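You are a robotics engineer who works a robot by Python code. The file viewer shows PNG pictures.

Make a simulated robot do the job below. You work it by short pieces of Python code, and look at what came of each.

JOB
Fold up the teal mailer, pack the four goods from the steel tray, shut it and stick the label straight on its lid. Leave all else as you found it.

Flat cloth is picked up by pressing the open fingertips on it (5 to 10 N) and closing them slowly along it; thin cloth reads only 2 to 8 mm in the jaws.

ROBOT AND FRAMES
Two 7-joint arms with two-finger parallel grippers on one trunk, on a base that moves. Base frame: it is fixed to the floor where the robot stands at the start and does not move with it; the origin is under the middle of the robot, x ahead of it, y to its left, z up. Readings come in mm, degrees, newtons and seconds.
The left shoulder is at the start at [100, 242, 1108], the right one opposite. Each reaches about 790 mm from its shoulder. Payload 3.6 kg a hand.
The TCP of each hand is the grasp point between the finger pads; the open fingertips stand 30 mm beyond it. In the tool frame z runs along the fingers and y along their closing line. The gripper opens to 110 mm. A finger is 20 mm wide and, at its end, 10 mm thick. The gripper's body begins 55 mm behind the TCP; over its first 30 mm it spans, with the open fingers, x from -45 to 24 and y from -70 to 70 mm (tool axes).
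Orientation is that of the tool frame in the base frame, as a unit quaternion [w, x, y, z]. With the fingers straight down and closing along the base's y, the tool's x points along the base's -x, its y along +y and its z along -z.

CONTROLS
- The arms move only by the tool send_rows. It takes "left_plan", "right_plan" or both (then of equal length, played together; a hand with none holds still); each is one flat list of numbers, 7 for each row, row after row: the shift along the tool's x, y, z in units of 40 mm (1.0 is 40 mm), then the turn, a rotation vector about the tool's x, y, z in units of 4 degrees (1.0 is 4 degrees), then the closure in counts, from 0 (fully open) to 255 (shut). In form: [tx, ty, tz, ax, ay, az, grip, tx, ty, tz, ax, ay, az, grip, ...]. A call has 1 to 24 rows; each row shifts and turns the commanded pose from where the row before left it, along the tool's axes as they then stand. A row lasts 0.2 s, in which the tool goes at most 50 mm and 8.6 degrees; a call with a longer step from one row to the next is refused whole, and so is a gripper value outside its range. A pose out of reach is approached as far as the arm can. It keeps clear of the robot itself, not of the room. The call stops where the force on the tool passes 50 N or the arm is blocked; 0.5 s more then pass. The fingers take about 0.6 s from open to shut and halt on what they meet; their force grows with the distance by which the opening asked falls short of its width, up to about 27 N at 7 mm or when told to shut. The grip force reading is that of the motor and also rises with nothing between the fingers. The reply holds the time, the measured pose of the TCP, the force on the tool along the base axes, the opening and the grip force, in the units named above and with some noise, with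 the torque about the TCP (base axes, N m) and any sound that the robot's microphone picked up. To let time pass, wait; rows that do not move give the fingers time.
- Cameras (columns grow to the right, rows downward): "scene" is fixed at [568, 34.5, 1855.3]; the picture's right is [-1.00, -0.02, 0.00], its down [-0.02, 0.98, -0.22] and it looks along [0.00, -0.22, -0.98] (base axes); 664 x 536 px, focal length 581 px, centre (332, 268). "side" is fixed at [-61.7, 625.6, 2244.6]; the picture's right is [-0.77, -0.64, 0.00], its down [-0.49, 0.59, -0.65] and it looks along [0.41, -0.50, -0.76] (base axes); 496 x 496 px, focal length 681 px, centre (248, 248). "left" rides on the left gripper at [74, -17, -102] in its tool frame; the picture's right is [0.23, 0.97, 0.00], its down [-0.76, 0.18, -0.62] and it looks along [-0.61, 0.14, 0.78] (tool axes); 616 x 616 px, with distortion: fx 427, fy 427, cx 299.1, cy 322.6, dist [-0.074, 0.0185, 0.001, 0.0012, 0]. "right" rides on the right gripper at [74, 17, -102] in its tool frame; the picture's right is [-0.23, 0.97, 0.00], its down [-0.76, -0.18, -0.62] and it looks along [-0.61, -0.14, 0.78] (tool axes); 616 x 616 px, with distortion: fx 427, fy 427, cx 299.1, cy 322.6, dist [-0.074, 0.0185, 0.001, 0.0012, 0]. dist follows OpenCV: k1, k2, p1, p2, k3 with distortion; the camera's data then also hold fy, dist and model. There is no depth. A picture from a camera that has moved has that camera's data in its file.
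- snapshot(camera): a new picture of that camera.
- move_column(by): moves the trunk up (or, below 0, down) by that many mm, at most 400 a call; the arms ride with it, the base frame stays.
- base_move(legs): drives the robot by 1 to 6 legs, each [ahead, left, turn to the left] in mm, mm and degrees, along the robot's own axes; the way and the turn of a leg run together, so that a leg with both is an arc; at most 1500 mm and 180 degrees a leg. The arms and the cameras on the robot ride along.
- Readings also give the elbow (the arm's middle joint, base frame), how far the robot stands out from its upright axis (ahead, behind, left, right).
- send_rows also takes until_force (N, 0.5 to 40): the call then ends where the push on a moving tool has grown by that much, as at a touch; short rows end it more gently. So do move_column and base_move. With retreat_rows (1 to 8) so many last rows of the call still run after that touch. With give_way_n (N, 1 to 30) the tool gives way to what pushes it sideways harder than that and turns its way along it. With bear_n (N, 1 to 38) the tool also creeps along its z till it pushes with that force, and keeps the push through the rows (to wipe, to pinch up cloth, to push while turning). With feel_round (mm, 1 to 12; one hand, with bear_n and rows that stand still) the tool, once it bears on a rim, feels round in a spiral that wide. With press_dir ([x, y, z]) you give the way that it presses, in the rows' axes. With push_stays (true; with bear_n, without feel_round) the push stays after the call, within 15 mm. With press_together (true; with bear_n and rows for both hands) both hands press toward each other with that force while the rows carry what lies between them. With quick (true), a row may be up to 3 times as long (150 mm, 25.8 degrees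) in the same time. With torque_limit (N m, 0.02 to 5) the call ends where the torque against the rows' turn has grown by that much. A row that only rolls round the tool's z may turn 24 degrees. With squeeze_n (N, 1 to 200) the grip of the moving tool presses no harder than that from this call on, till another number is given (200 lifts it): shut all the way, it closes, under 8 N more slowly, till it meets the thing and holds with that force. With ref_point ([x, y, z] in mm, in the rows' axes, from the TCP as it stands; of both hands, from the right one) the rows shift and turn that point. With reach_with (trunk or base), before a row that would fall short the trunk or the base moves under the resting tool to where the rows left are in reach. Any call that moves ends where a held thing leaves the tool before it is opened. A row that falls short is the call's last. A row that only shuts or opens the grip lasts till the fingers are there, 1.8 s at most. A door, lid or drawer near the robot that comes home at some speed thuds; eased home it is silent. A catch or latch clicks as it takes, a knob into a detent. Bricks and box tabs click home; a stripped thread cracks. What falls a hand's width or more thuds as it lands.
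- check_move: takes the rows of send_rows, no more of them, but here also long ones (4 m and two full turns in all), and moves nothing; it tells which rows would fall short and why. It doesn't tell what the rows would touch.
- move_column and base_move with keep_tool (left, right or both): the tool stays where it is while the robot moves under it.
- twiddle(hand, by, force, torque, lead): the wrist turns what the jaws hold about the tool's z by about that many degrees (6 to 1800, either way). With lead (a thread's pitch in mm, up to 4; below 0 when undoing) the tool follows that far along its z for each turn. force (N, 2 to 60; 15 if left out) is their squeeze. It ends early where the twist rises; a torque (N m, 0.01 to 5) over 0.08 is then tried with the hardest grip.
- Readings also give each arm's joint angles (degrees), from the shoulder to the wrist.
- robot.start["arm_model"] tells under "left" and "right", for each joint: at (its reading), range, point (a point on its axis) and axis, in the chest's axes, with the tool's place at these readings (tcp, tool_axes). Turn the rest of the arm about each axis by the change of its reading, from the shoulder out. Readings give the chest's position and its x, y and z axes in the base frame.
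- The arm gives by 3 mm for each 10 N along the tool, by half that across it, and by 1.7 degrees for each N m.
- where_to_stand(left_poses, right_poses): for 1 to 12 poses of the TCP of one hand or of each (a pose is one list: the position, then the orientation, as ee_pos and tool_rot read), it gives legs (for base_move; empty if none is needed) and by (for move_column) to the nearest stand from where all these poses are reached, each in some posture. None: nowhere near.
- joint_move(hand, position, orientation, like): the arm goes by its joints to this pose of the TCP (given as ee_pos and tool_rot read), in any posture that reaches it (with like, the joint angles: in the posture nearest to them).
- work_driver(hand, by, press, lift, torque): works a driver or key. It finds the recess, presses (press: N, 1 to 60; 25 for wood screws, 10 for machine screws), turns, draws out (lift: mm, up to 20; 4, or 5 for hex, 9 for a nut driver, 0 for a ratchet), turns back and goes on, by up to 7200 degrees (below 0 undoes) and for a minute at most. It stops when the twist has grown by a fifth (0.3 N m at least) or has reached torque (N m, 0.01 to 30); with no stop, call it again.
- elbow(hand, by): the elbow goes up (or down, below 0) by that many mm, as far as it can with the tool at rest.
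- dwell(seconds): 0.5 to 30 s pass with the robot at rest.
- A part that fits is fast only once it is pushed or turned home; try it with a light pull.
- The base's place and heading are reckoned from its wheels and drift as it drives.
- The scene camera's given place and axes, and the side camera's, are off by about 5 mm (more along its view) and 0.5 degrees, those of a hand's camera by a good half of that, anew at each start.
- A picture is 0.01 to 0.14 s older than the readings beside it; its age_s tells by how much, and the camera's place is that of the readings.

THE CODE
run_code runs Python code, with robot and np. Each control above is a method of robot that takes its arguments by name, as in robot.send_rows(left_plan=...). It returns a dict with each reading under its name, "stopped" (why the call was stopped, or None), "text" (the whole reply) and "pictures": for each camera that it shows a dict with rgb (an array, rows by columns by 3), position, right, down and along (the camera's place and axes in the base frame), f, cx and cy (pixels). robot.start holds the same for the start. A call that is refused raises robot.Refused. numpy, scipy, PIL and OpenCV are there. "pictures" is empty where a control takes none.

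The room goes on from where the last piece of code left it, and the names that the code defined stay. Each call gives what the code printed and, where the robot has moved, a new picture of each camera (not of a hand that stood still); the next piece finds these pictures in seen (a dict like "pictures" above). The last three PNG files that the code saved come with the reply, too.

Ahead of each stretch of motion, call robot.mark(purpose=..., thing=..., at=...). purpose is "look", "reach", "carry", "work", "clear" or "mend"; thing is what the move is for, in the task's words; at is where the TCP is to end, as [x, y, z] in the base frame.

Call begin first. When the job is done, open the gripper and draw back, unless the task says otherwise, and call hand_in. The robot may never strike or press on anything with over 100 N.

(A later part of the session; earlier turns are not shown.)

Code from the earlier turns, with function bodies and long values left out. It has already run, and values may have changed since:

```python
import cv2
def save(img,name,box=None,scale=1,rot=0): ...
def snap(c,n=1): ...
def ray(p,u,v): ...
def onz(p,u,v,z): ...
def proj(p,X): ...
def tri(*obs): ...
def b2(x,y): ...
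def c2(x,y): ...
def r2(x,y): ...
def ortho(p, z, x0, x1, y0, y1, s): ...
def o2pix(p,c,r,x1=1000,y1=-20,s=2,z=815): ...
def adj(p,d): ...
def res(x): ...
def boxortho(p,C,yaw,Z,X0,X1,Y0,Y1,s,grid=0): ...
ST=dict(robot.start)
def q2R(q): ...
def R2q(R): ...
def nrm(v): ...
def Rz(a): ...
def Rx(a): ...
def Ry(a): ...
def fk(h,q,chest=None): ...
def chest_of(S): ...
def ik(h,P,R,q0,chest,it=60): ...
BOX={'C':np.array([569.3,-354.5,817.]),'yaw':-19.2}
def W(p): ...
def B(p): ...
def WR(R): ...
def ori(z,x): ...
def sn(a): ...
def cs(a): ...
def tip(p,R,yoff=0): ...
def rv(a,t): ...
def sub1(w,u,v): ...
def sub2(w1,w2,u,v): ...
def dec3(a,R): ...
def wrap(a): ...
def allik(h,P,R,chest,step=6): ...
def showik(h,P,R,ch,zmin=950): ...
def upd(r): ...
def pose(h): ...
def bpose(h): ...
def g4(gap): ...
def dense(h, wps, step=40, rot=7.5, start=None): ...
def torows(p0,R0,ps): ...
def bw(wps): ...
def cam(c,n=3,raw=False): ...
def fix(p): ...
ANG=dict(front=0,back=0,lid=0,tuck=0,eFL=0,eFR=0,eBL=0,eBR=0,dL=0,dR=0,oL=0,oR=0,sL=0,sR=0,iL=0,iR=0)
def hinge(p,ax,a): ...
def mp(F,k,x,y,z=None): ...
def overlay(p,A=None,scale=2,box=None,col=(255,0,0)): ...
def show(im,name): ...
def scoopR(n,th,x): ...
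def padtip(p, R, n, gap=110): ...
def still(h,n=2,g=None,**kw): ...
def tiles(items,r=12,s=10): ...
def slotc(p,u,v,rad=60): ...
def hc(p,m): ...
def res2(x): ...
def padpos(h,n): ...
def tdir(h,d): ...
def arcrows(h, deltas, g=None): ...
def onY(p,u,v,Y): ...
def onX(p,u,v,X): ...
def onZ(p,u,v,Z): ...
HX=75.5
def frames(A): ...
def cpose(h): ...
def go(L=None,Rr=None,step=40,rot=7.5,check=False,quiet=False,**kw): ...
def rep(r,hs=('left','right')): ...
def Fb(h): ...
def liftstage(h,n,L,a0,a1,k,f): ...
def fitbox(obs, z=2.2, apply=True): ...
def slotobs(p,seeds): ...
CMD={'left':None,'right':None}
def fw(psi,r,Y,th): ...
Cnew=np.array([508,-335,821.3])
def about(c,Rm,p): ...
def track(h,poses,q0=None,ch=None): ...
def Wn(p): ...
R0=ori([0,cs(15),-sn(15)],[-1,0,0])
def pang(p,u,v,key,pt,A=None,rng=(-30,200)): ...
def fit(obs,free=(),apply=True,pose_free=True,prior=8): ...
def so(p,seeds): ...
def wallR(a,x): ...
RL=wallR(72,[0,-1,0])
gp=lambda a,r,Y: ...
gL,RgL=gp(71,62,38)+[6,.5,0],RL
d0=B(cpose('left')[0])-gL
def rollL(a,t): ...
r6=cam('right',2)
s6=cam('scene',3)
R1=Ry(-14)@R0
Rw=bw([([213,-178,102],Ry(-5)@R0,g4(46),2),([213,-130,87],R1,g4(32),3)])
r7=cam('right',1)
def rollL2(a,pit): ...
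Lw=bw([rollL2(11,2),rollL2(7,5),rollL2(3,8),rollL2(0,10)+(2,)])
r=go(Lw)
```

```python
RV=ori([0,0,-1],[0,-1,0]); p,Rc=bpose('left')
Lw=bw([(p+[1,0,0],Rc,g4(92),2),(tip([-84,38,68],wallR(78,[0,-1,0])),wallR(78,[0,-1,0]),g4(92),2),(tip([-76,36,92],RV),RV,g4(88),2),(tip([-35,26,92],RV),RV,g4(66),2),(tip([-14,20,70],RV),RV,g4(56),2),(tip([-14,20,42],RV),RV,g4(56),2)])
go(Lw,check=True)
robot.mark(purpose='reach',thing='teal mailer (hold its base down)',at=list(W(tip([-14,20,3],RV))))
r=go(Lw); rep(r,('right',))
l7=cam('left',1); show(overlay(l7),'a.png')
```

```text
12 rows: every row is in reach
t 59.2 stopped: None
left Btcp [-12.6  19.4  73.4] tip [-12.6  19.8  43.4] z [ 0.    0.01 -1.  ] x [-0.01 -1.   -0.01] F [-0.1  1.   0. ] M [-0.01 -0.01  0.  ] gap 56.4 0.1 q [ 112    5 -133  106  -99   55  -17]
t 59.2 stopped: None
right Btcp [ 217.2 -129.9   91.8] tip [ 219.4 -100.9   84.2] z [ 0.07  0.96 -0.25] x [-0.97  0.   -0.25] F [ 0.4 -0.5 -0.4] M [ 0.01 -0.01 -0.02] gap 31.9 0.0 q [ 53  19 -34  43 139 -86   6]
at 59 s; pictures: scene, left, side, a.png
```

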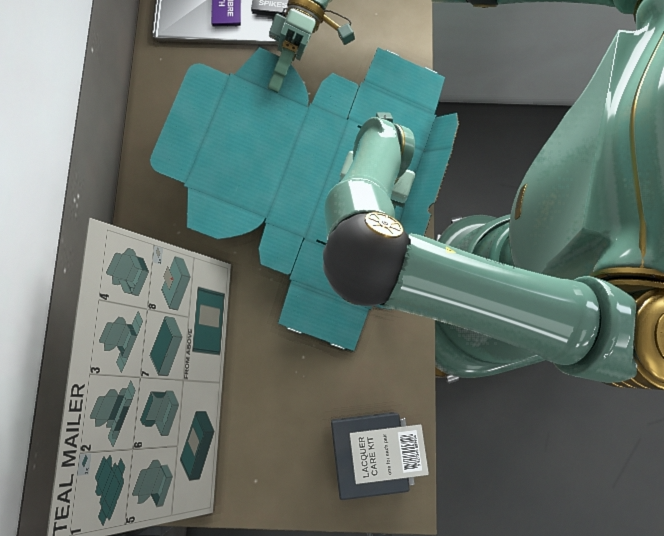

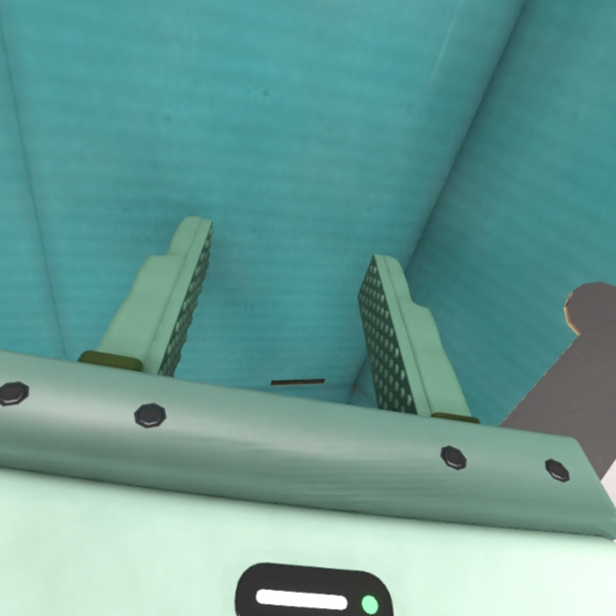

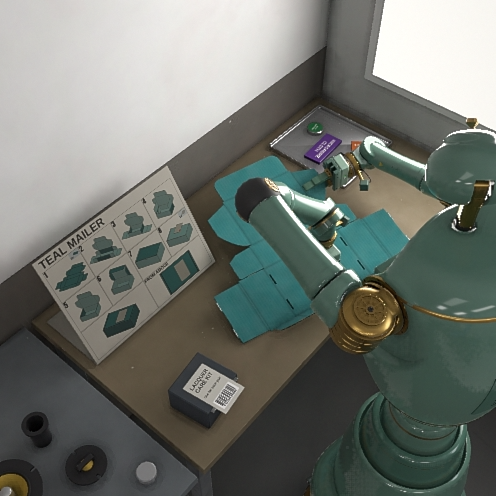

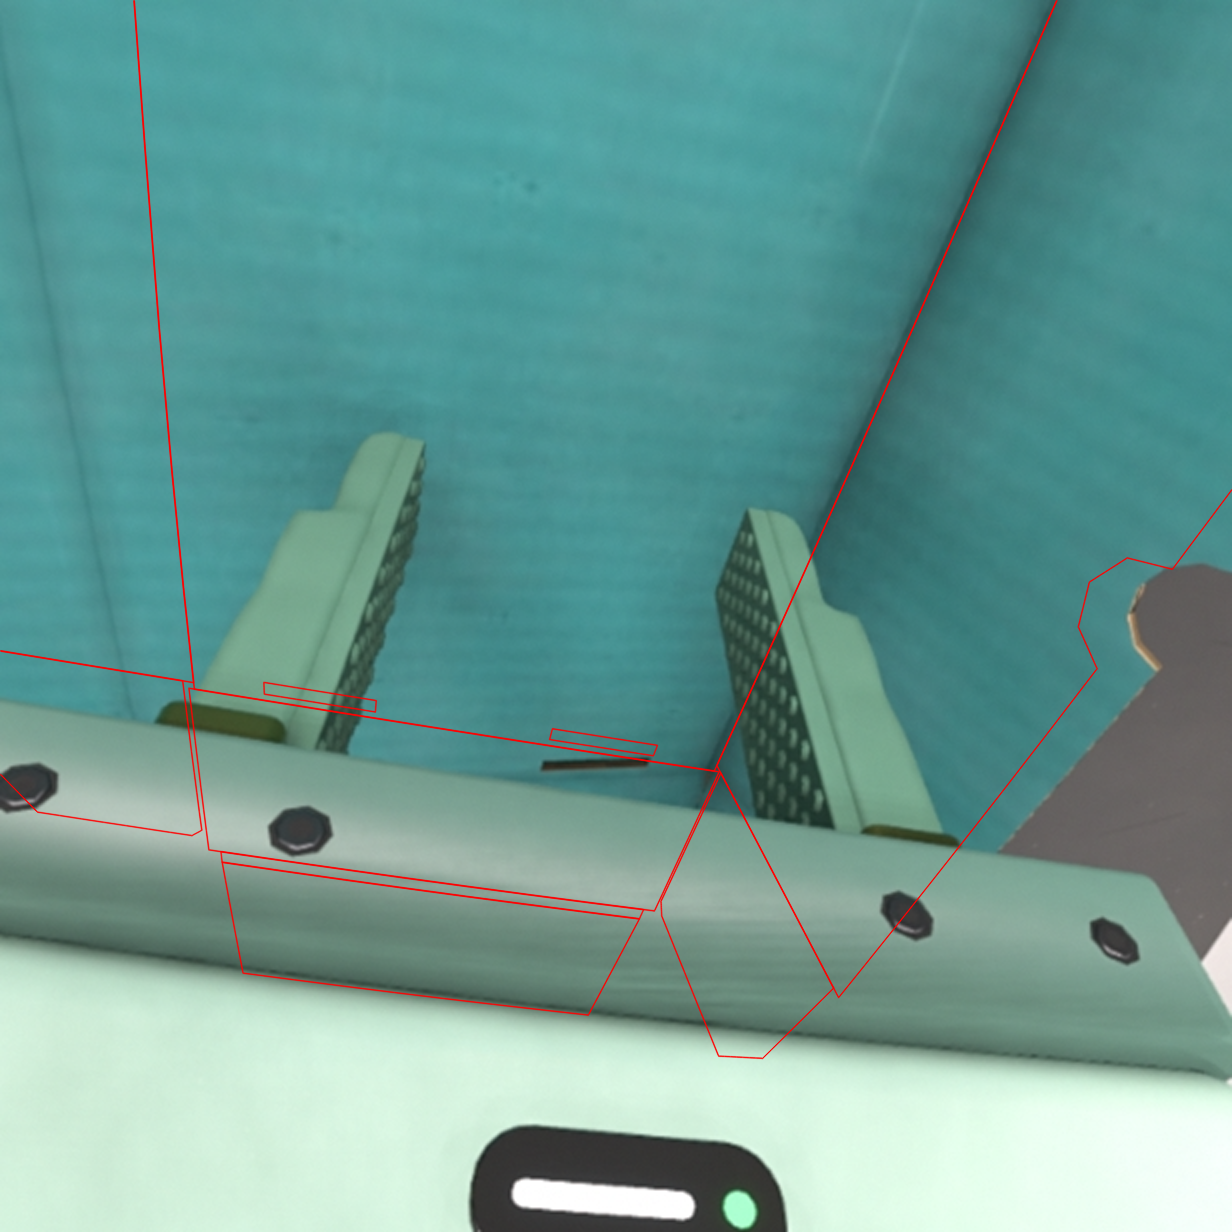

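```python
robot.mark(purpose='work',thing='back wall of the mailer',at=list(W(tip([-12,20,3],RV))))
r=go(bw([(tip([-14,20,28],RV),RV,g4(56),1),(tip([-12,20,4],RV),RV,g4(56),4)]))
r=still('left',4,bear_n=26,push_stays=True); CMD['left']=None; rep(r,('right',))
l7=cam('left',1); show(overlay(l7),'a.png'); r7=cam('right',1); show(overlay(r7,dict(ANG,back=22,lid=8,dR=10)),'b.png')
```

```text
t 60.7 stopped: None
left Btcp [-10.9  18.2  36. ] tip [-10.5  18.5   6. ] z [ 0.01  0.01 -1.  ] x [-0.01 -1.   -0.01] F [2.7 2.1 7.6] M [-0.02 -0.34  0.02] gap 57.0 1.6 q [ 104    6 -132  102 -107   57  -15]
t 61.7 stopped: None
left Btcp [-9.8 19.1 31.6] tip [-9.7 19.3  1.6] z [ 0.    0.01 -1.  ] x [-0.01 -1.   -0.01] F [ 2.1  3.5 23. ] M [-0.01  0.23 -0.05] gap 56.6 1.2 q [ 103    6 -132  101 -106   57  -17]
t 61.7 stopped: None
right Btcp [ 216.6 -129.9   91.7] tip [ 218.7 -100.9   84.1] z [ 0.07  0.97 -0.25] x [-0.97  0.   -0.25] F [ 0.7 -1.  -2.8] M [ 0.02 -0.03  0.06] gap 32.1 1.5 q [ 54  19 -34  42 139 -87   4]
at 62 s; pictures: scene, left, side, a.png, b.png
```

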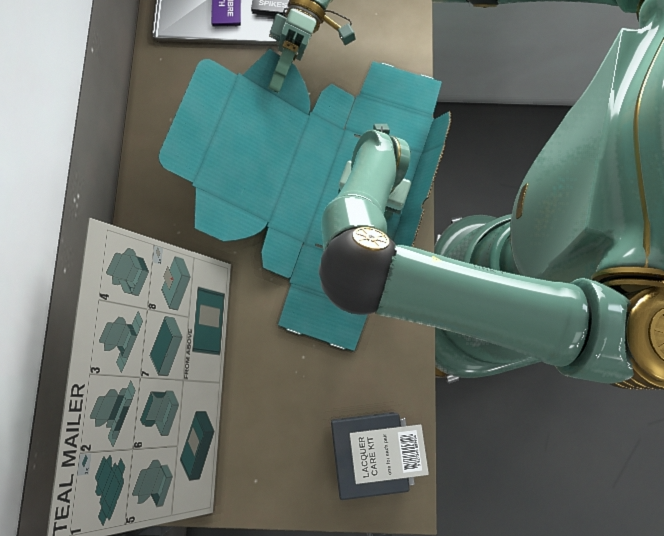

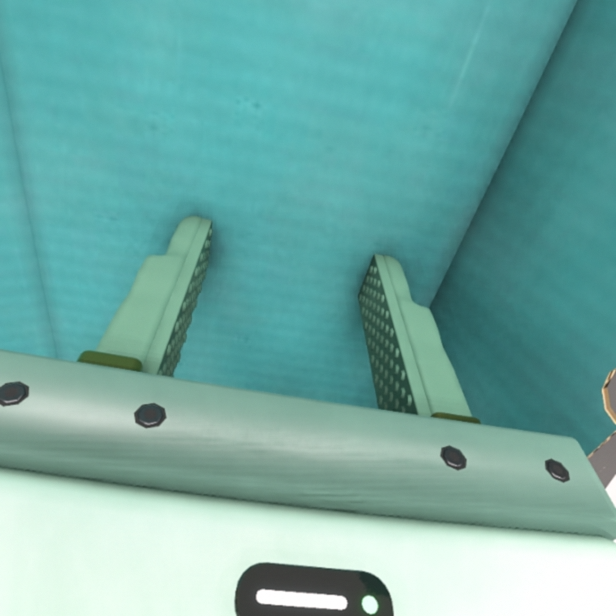

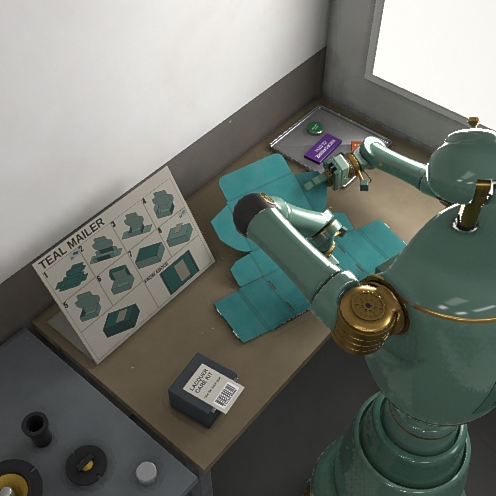

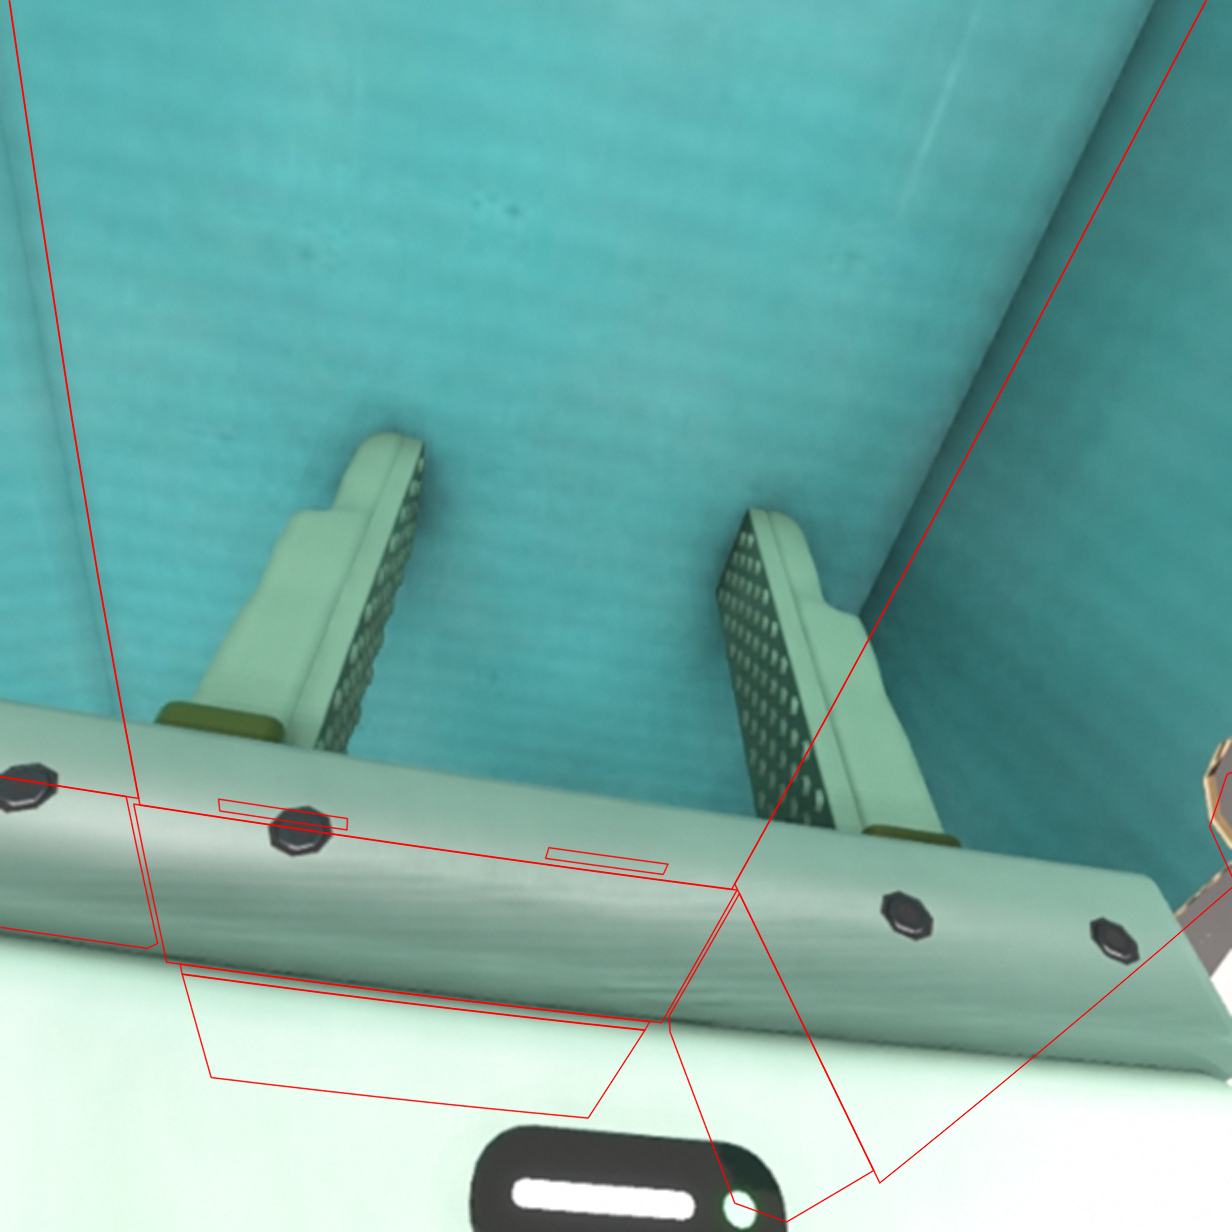

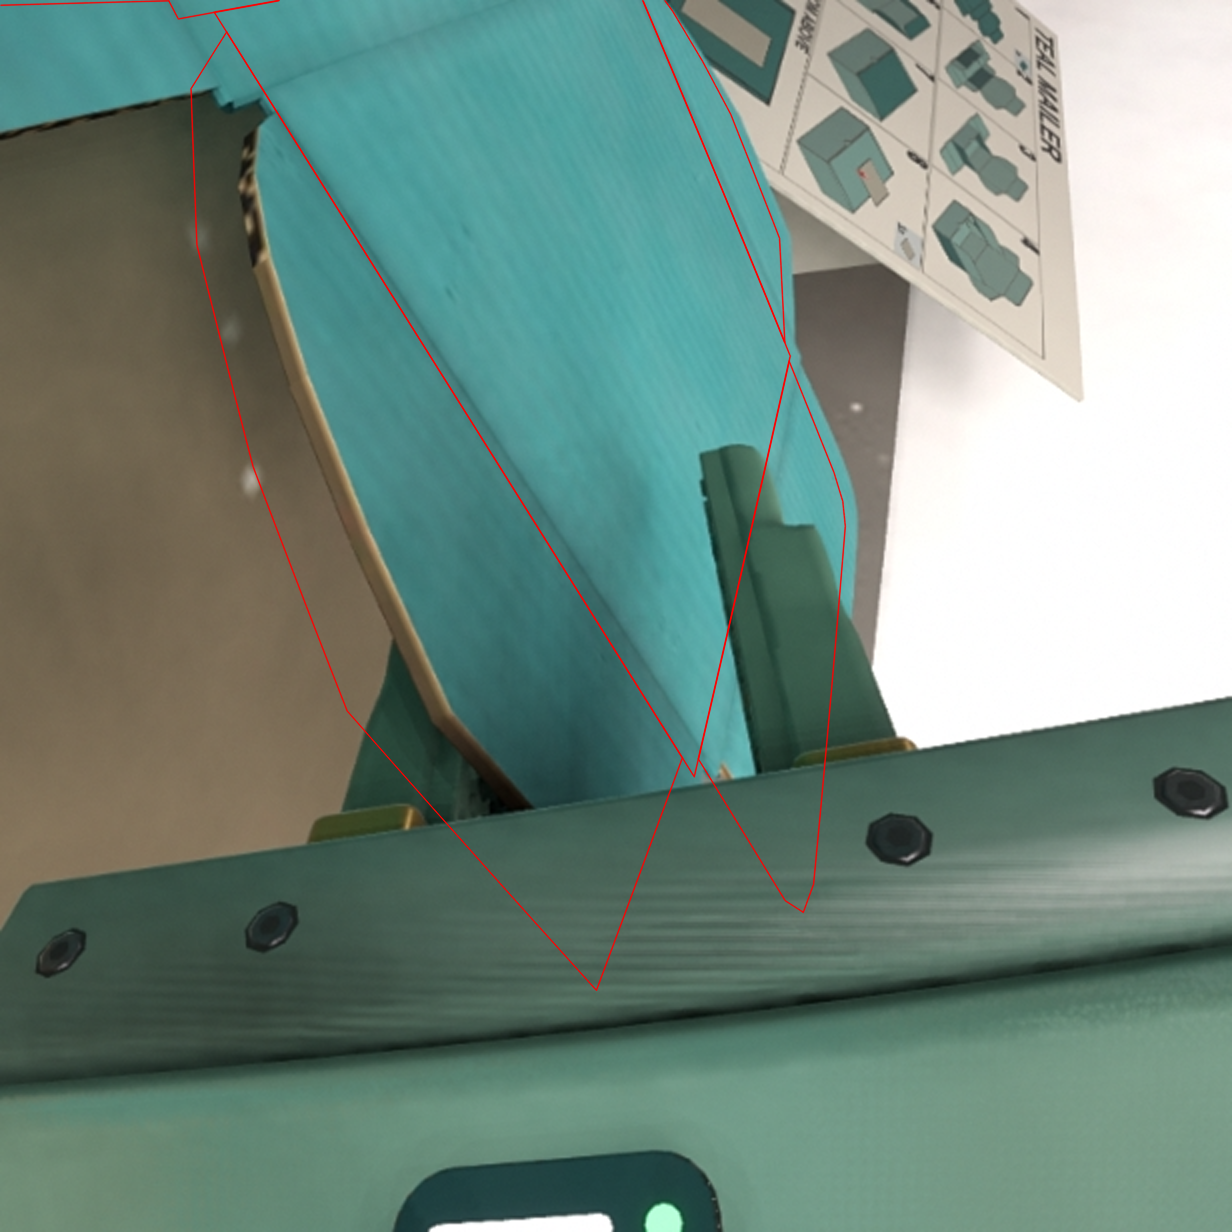

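```python
s7=cam('scene',3); ANG.update(back=22,lid=8,dR=12)
sobs=[(s7,371,62,'iR',70,-274),(s7,441,81,'iR',-70,-274),(s7,279,328,'iL',70,274),(s7,356,350,'iL',-70,274)]
fit(sobs,apply=False)
fit(sobs+[(r7,132,52,'lid',149.5,-109.5),(r7,108,45,'back',147.5,-117),(r7,221,357,'dR',216,-175),(r7,400,178,'lid',299,109.5),(r7,360,385,'lid',299,-109.5)],['back','lid','dR'])
show(overlay(s7,scale=3,box=(130,20,470,370)),'a.png')
print(bpose('right')[0],B(cpose('right')[0]))
def lidR(phi,rho,Y,gam,off=0,extra=0):
    # TCP at radius rho on a ray phi from the back crease, off toward the inner side
    R=Ry(-phi-extra)@ori([0,cs(gam),-sn(gam)],[-1,0,0]); return np.array([HX,0,2])+Ry(-phi)@np.array([rho,Y,off]),R
p=bpose('right')[0]; print(np.degrees(np.arctan2(p[2]-2,p[0]-HX)),np.hypot(p[2]-2,p[0]-HX))
```

```text
fit C [ 514.1 -332.6] yaw -16.58 {} res [ 0.3  0.7 -1.4  1.4  1.5 -2.1 -0.4  0.4]
fit C [ 516.7 -334.6] yaw -16.59 {'back': 21.7, 'lid': 10.5, 'dR': 14.4} res [-1.  -0.3 -2.7  0.5  0.1 -3.2 -1.9 -0.8 -1.8 -2.2  1.5  1.2 -0.  -0.   0.6 -1.1 -0.7 -0.5]
[ 204.98688311 -138.24210158   91.7       ] [ 201.36898049 -138.29363775   87.        ]
34.71167198613545 157.52124585723644
at 62 s; pictures: a.png
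```

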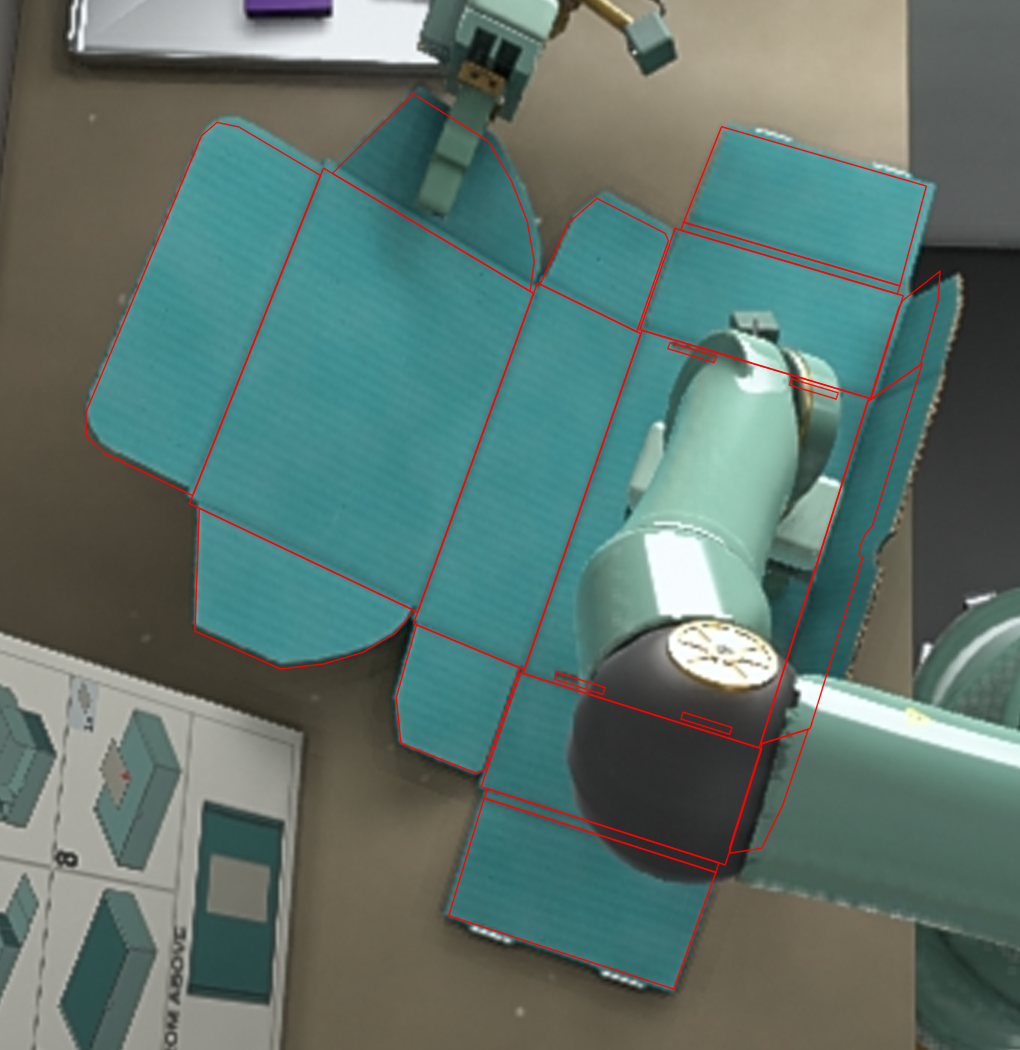

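```python
print(pang(s7,449,112,'front',('eFR',-132,-187.7)),pang(s7,427,201,'front',('front',-150,0)),pang(l7,603,385,'front',('front',-140,0)))
print(onZ(l7,578,0,2.2),onZ(l7,431,305,2.2),onZ(l7,0,60,2.2),onZ(l7,56,350,2.2))
def lidw(phi,rho,Y,gam,gap,extra=0): return lidR(phi,rho,Y,gam,0,extra)+(g4(gap),)
Rw=bw([lidw(42,160,-137,13,32,-14),lidw(52,164,-136,10,30,-10),lidw(62,168,-135,7,28,-6),lidw(72,172,-134,4,26,-3),lidw(82,176,-134,2,24,0),lidw(91,178,-134,0,22,2)])
go(None,Rw,check=True)
```

```text
(np.float64(59.0), np.float64(1.2)) (np.float64(60.5), np.float64(2.8)) (np.float64(66.0), np.float64(5.5))
[-79.33677323 -76.01734441   2.2       ] [-78.849911    24.76166645   2.2       ] [ 70.096632   -32.85295493   2.2       ] [70.88794214 79.2410159   2.2       ]
12 rows: every row is in reach
at 62 s; pictures: scene, side
```

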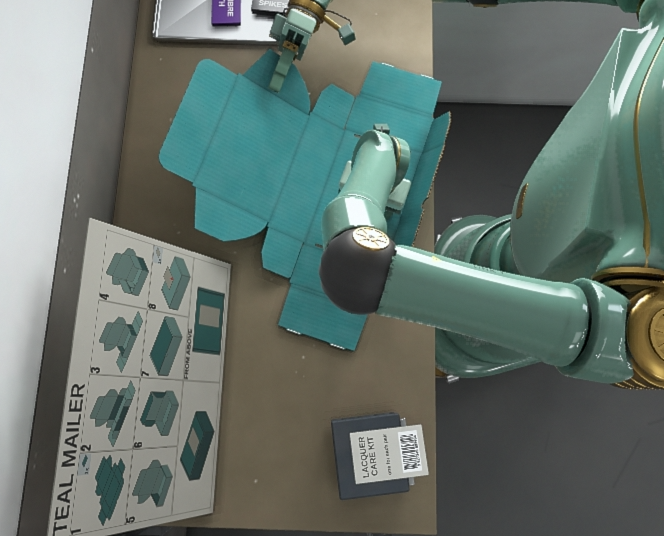

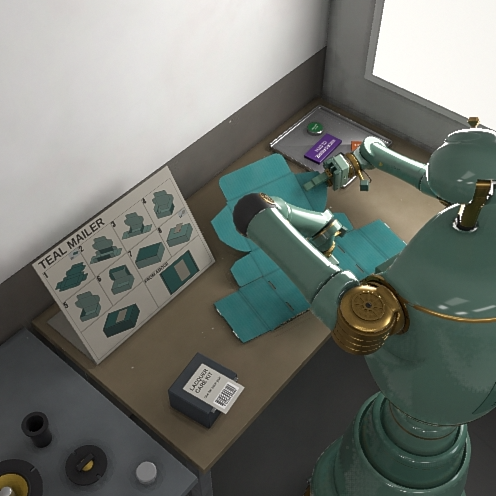

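```python
BOX['C']=W([-3.5,.5,0]); ANG['front']=64
Rw=bw([lidw(42,162,-137,13,32,-14),lidw(52,165,-136,10,30,-10),lidw(62,168,-135,7,28,-6),lidw(72,172,-134,4,26,-3),lidw(82,176,-134,2,24,0),lidw(91,178,-134,0,22,2)])
robot.mark(purpose='work',thing='back wall and lid of the mailer',at=list(Rw[-1][0]))
r=go(None,Rw,rot=8); rep(r,('left',))
r8=cam('right',1); s8=cam('scene',1); ANG.update(back=84,lid=6,dR=2); show(overlay(r8),'a.png')
```

```text
t 65.4 stopped: None
right Btcp [  75.3 -135.2  183.3] tip [  75.5 -105.2  183.3] z [ 0.  1. -0.] x [ 0.07 -0.   -1.  ] F [ 0.9 -0.  -0.3] M [-0.01 -0.01 -0.03] gap 22.1 0.1 q [ 25  22 -12  92 138 -89 -52]
t 65.4 stopped: None
left Btcp [-14.1  15.9  31.6] tip [-13.9  16.2   1.6] z [ 0.    0.01 -1.  ] x [-0.03 -1.   -0.01] F [ 3.1  3.1 24. ] M [-0.03  0.25  0.  ] gap 56.6 0.7 q [ 103    6 -132  101 -106   57  -17]
at 65 s; pictures: scene, right, side, a.png
```

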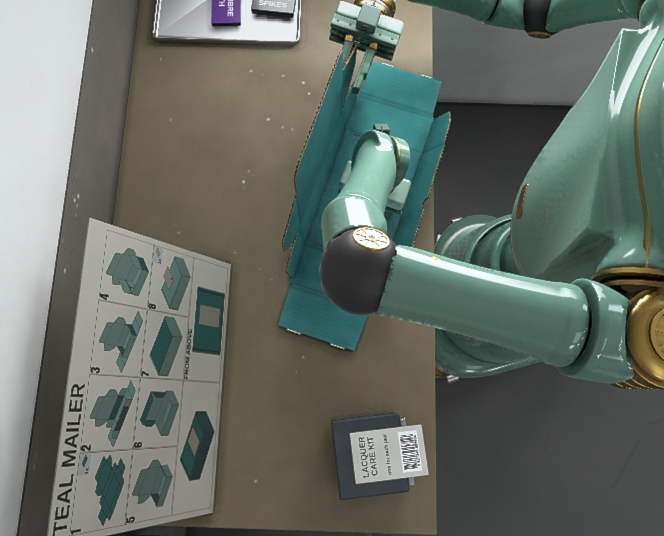

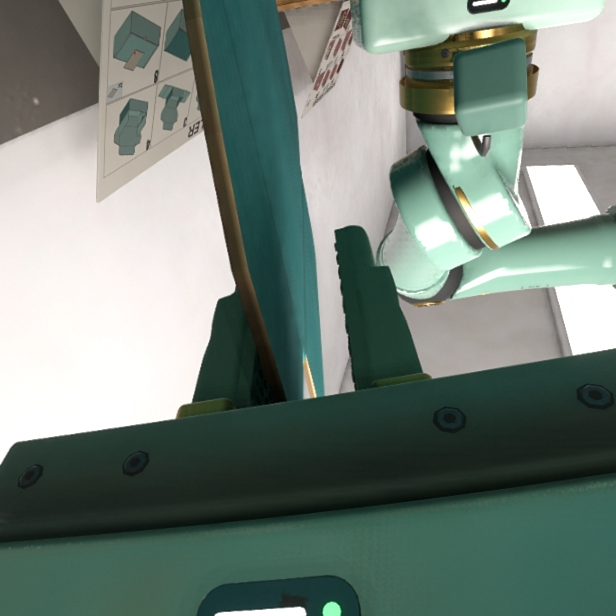

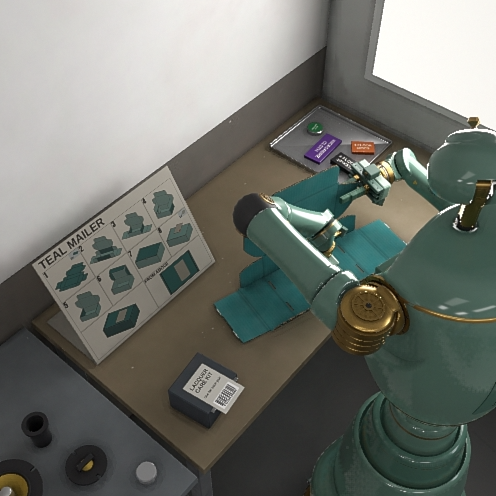

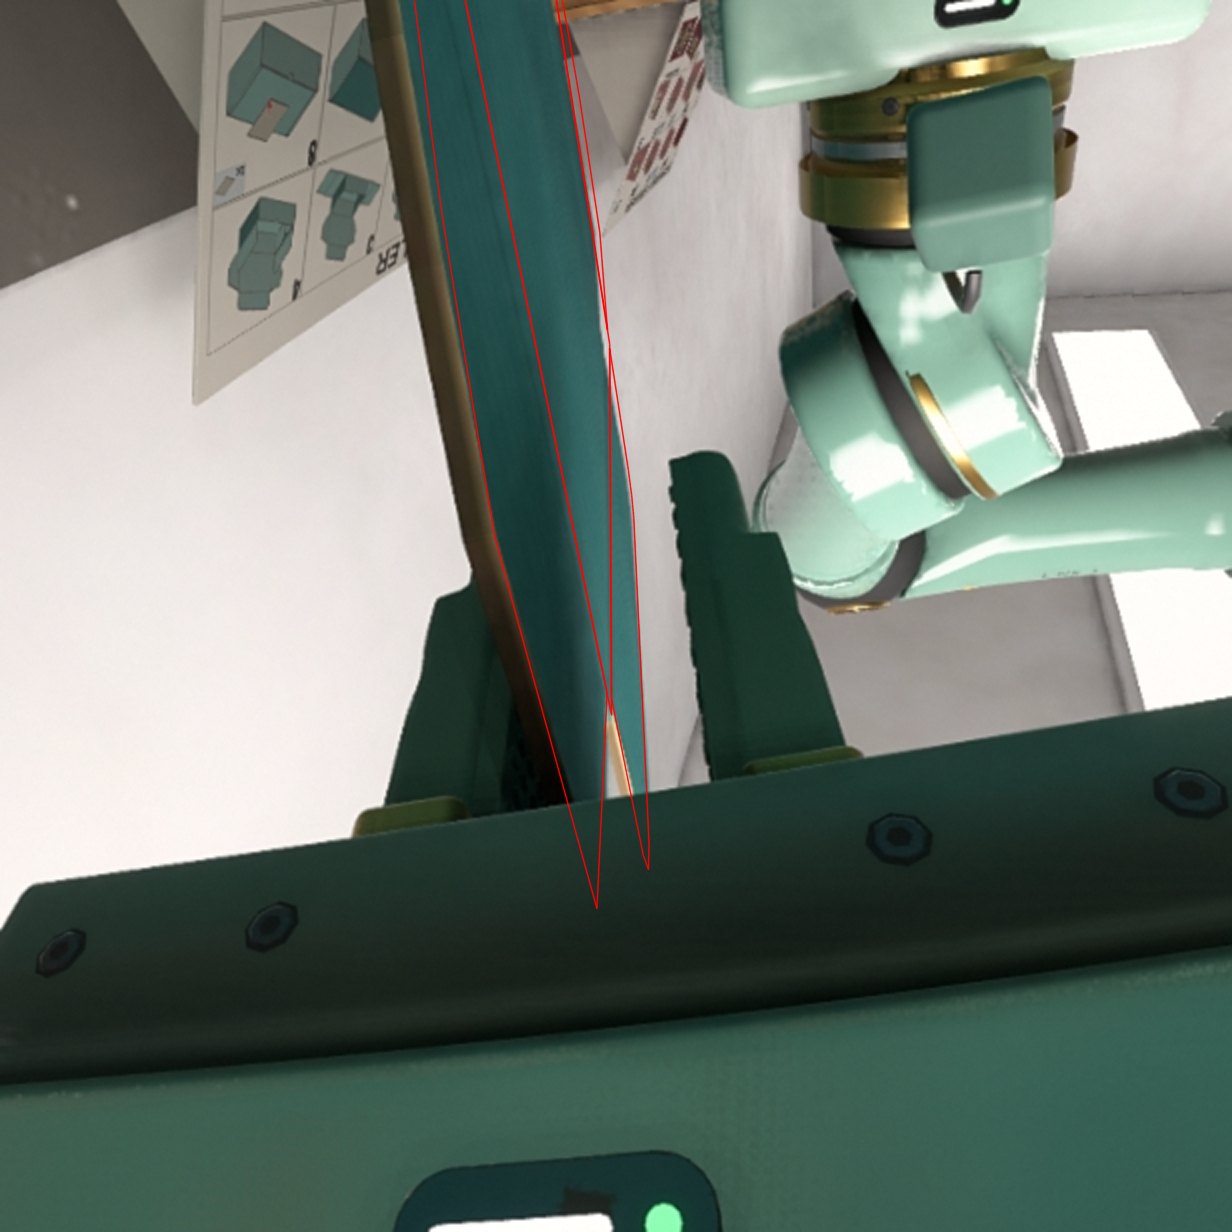

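```python
def ov(phi,dl=7,g=255,lift=1.,Y=-134,s=106):
    e=lambda a: np.array([cs(a),0,sn(a)])
    return (np.array([HX,Y,2+lift])+74*e(phi)+s*e(phi+dl),Ry(-phi-dl)@ori([0,1,0],[-1,0,0]),g)
print(ov(86,7,lift=0)[0],B(cpose('right')[0]))
go(None,bw([ov(a) for a in(86,93,100,107,114,121,128,135,140,144)]),check=True)
p,Rc=bpose('left')
Lw=bw([(p+[0,0,25],Rc,g4(56),1),(tip([-25,90,85],RV),RV,g4(50)),(tip([-60,235,105],RV),RV,g4(44))])
go(Lw,check=True)
```

```text
[  75.1143677 -134.         181.6744704] [  72.39347165 -134.          179.97288974]
10 rows: every row is in reach
8 rows: every row is in reach
at 65 s; pictures: scene, side
```

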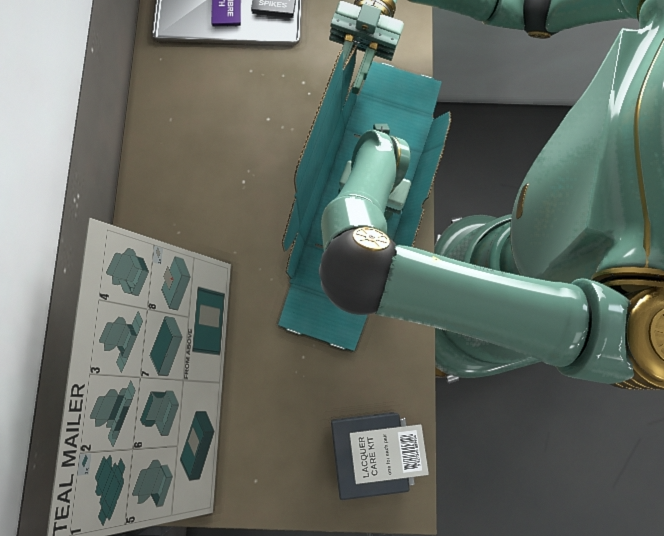

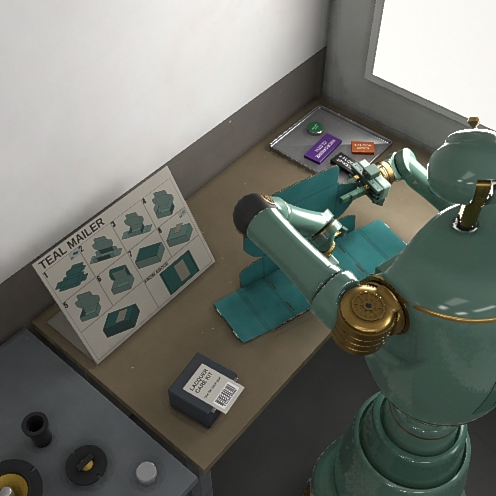

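```python
robot.mark(purpose='work',thing='back wall and lid of the mailer',at=list(cpose('right')[0]))
r=still('right',3,g=255)
robot.mark(purpose='clear',thing='teal mailer',at=list(Lw[-1][0]))
Lw[-1]=(Lw[-1][0]+[0,0,8],)+Lw[-1][1:]
r=go(Lw); CMD['left']=None; rep(r,('right',))
robot.mark(purpose='work',thing='back wall and lid of the mailer',at=list(W(ov(144)[0])))
r=go(None,bw([ov(a,lift=-1) for a in(93,100,107,114,121)]))
ANG.update(back=121,lid=7,dR=0); s9=cam('scene',1); show(overlay(s9,scale=3,box=(230,20,490,370)),'a.png')
```

```text
t 66.4 stopped: None
right Btcp [  75.7 -133.6  182.4] tip [  75.9 -103.7  182.4] z [ 0.01  1.   -0.  ] x [ 0.07 -0.   -1.  ] F [ 0.3  0.1 -0.1] M [ 0.04  0.08 -0.01] gap 2.5 27.4 q [ 25  22 -12  92 138 -89 -52]
t 68.6 stopped: None
left Btcp [-62.4 234.  131.8] tip [-62.4 234.  101.8] z [ 0. -0. -1.] x [-0. -1.  0.] F [-0.3 -0.8 -1.1] M [ 0.01  0.01 -0.01] gap 43.7 0.1 q [ 114   59 -127  130 -121   79  -46]
t 68.6 stopped: None
right Btcp [  75.6 -133.8  182.9] tip [  75.8 -103.8  182.9] z [0. 1. 0.] x [ 0.07  0.   -1.  ] F [ 0.1 -0.2  1.4] M [-0.05  0.12 -0.04] gap 2.5 26.7 q [ 25  22 -12  92 138 -89 -52]
t 70.1 stopped: None
right Btcp [ -24.  -133.2  149.2] tip [ -23.8 -103.2  149.2] z [0.01 1.   0.  ] x [ 0.62 -0.   -0.78] F [-0.9 -0.9  3.1] M [0.16 0.08 0.09] gap 2.5 26.9 q [  5  17  -2 109 133 -94 -85]
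at 70 s; pictures: scene, right, left, side, a.png
```

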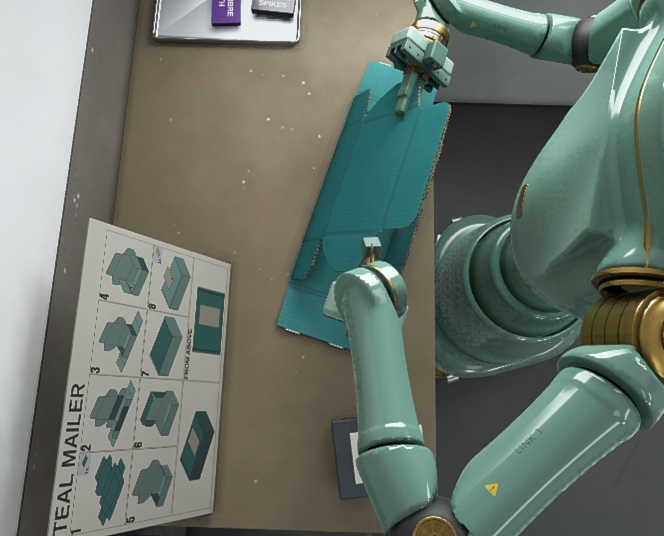

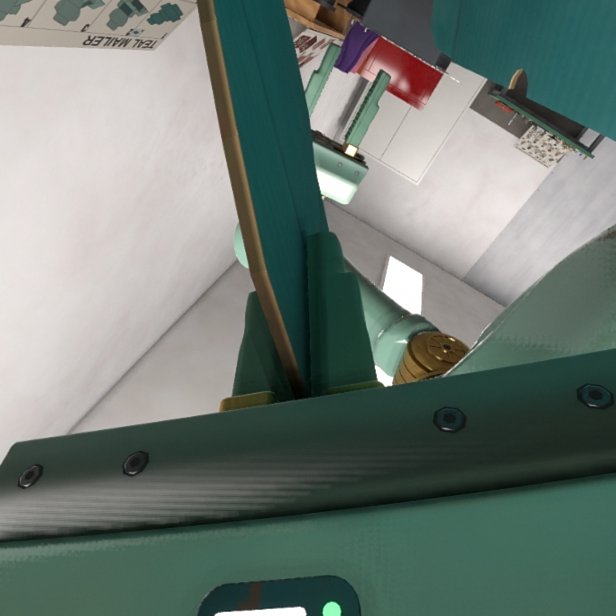

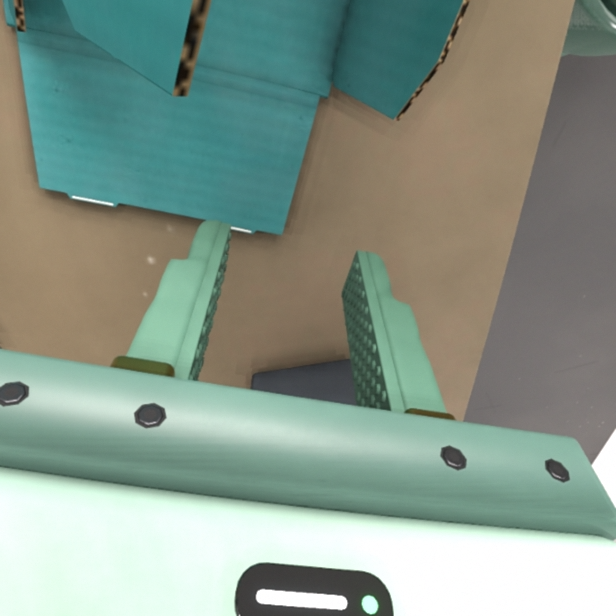

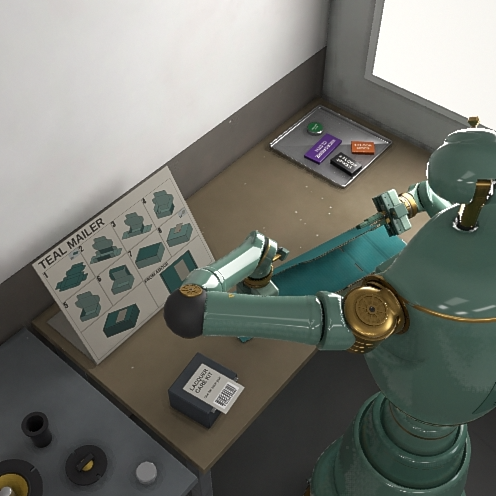

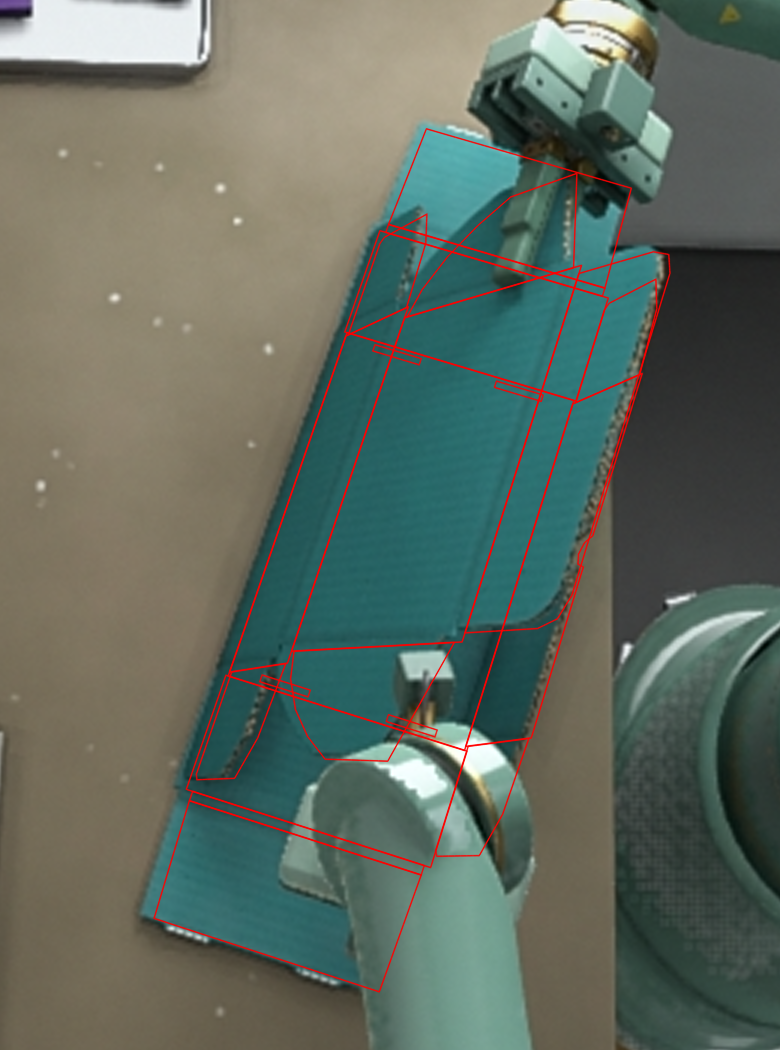

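```python
r=go(None,bw([ov(a,lift=0) for a in(128,135,140,144)]))
for i in range(3):
    r=upd(robot.dwell(seconds=2)); print(Fb('right').round(2),(np.array(ST['right_wrist_torque'])@Rz(BOX['yaw'])).round(3))
ANG.update(back=144,lid=7,dR=0); s9=cam('scene',1); show(overlay(s9,scale=3,box=(230,20,520,370)),'a.png')
```

```text
t 71.4 stopped: None
right Btcp [ -72.8 -132.    98.2] tip [ -72.7 -102.    98.4] z [0.   1.   0.01] x [ 0.89  0.   -0.46] F [ 0.6 -0.9  5.5] M [ 0.07 -0.29 -0.21] gap 2.5 27.5 q [  -5   10    3  109  132 -104 -113]
[-0.12  0.07  4.8 ] [ 0.077 -0.154  0.   ]
[-1.18 -0.25  3.2 ] [ 0.102 -0.168  0.02 ]
[-1.04  1.05  2.9 ] [ 0.099 -0.158 -0.01 ]
at 77 s; pictures: scene, right, side, a.png
```

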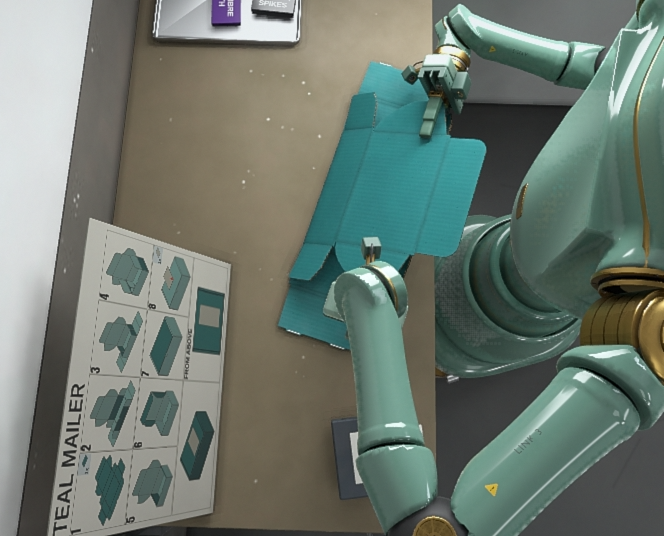

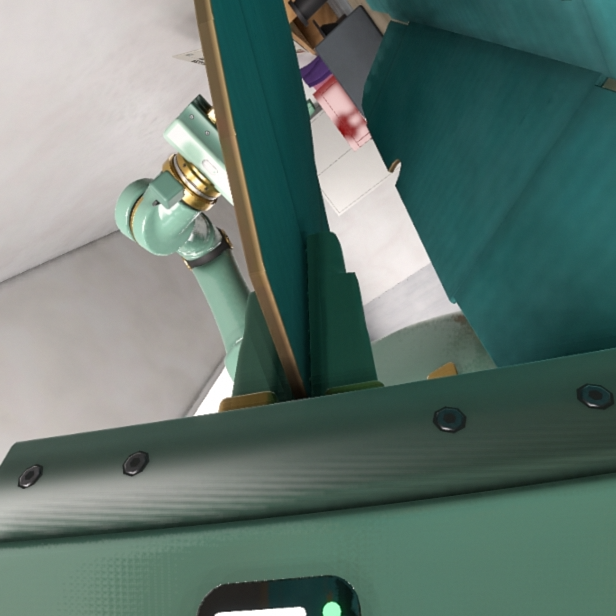

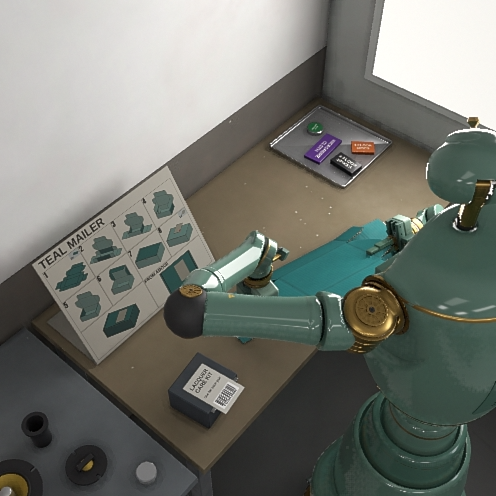

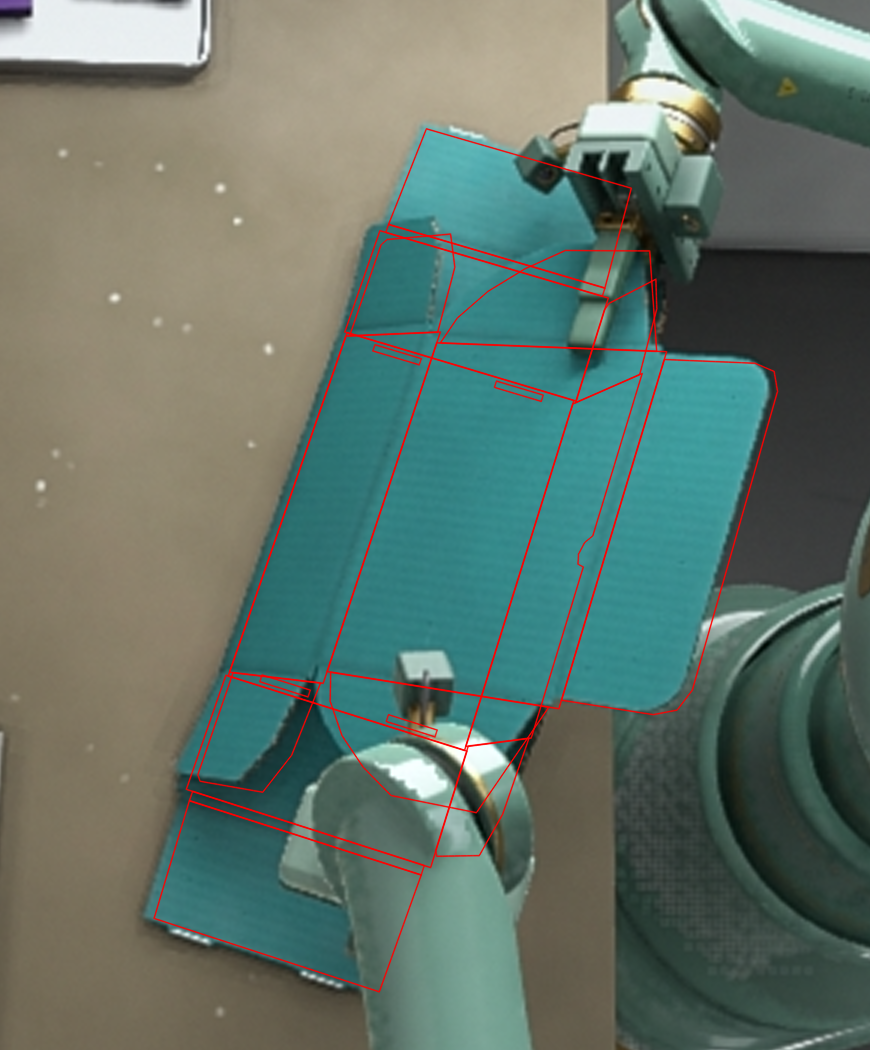

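```python
def leanL(a): return Rx(-a)@RV
RH=leanL(15)
Rw=bw([ov(a,lift=0,dl=d) for a,d in((138,7),(131,6),(124,6),(117,5),(110,4),(103,3),(96,2),(90,2),(86,1))])
p,Rc=bpose('left')
Lw=bw([(p,Rc,g4(44),4),(tip([-80,170,104],leanL(5)),leanL(5),g4(50),2),(tip([-91,62,98],RH),RH,g4(56),4)])
go(Lw,Rw,check=True)
robot.mark(purpose='reach',thing='front wall of the mailer',at=list(Lw[-1][0]))
r=go(Lw,Rw)
ANG.update(back=86,lid=1); l8=cam('left',2); show(overlay(l8),'a.png')
```

```text
14 rows: every row is in reach
t 80.8 stopped: None
left Btcp [-89.   70.8 130.9] tip [-89.1  62.5 102.1] z [-0.   -0.28 -0.96] x [ 0.02 -0.96  0.28] F [3.5 5.2 7.3] M [-0.55  0.13  0.47] gap 55.5 0.1 q [ 100   41 -112  134 -122   68  -16]
right Btcp [  87.9 -135.6  183.4] tip [  87.3 -105.6  183.1] z [-0.02  1.   -0.01] x [ 0.   -0.01 -1.  ] F [-3.5 -4.9 -1.7] M [-0.01 -1.22  0.69] gap 19.5 27.2 q [ 29  24 -15  88 140 -90 -49]
at 81 s; pictures: scene, right, left, side, a.png
```

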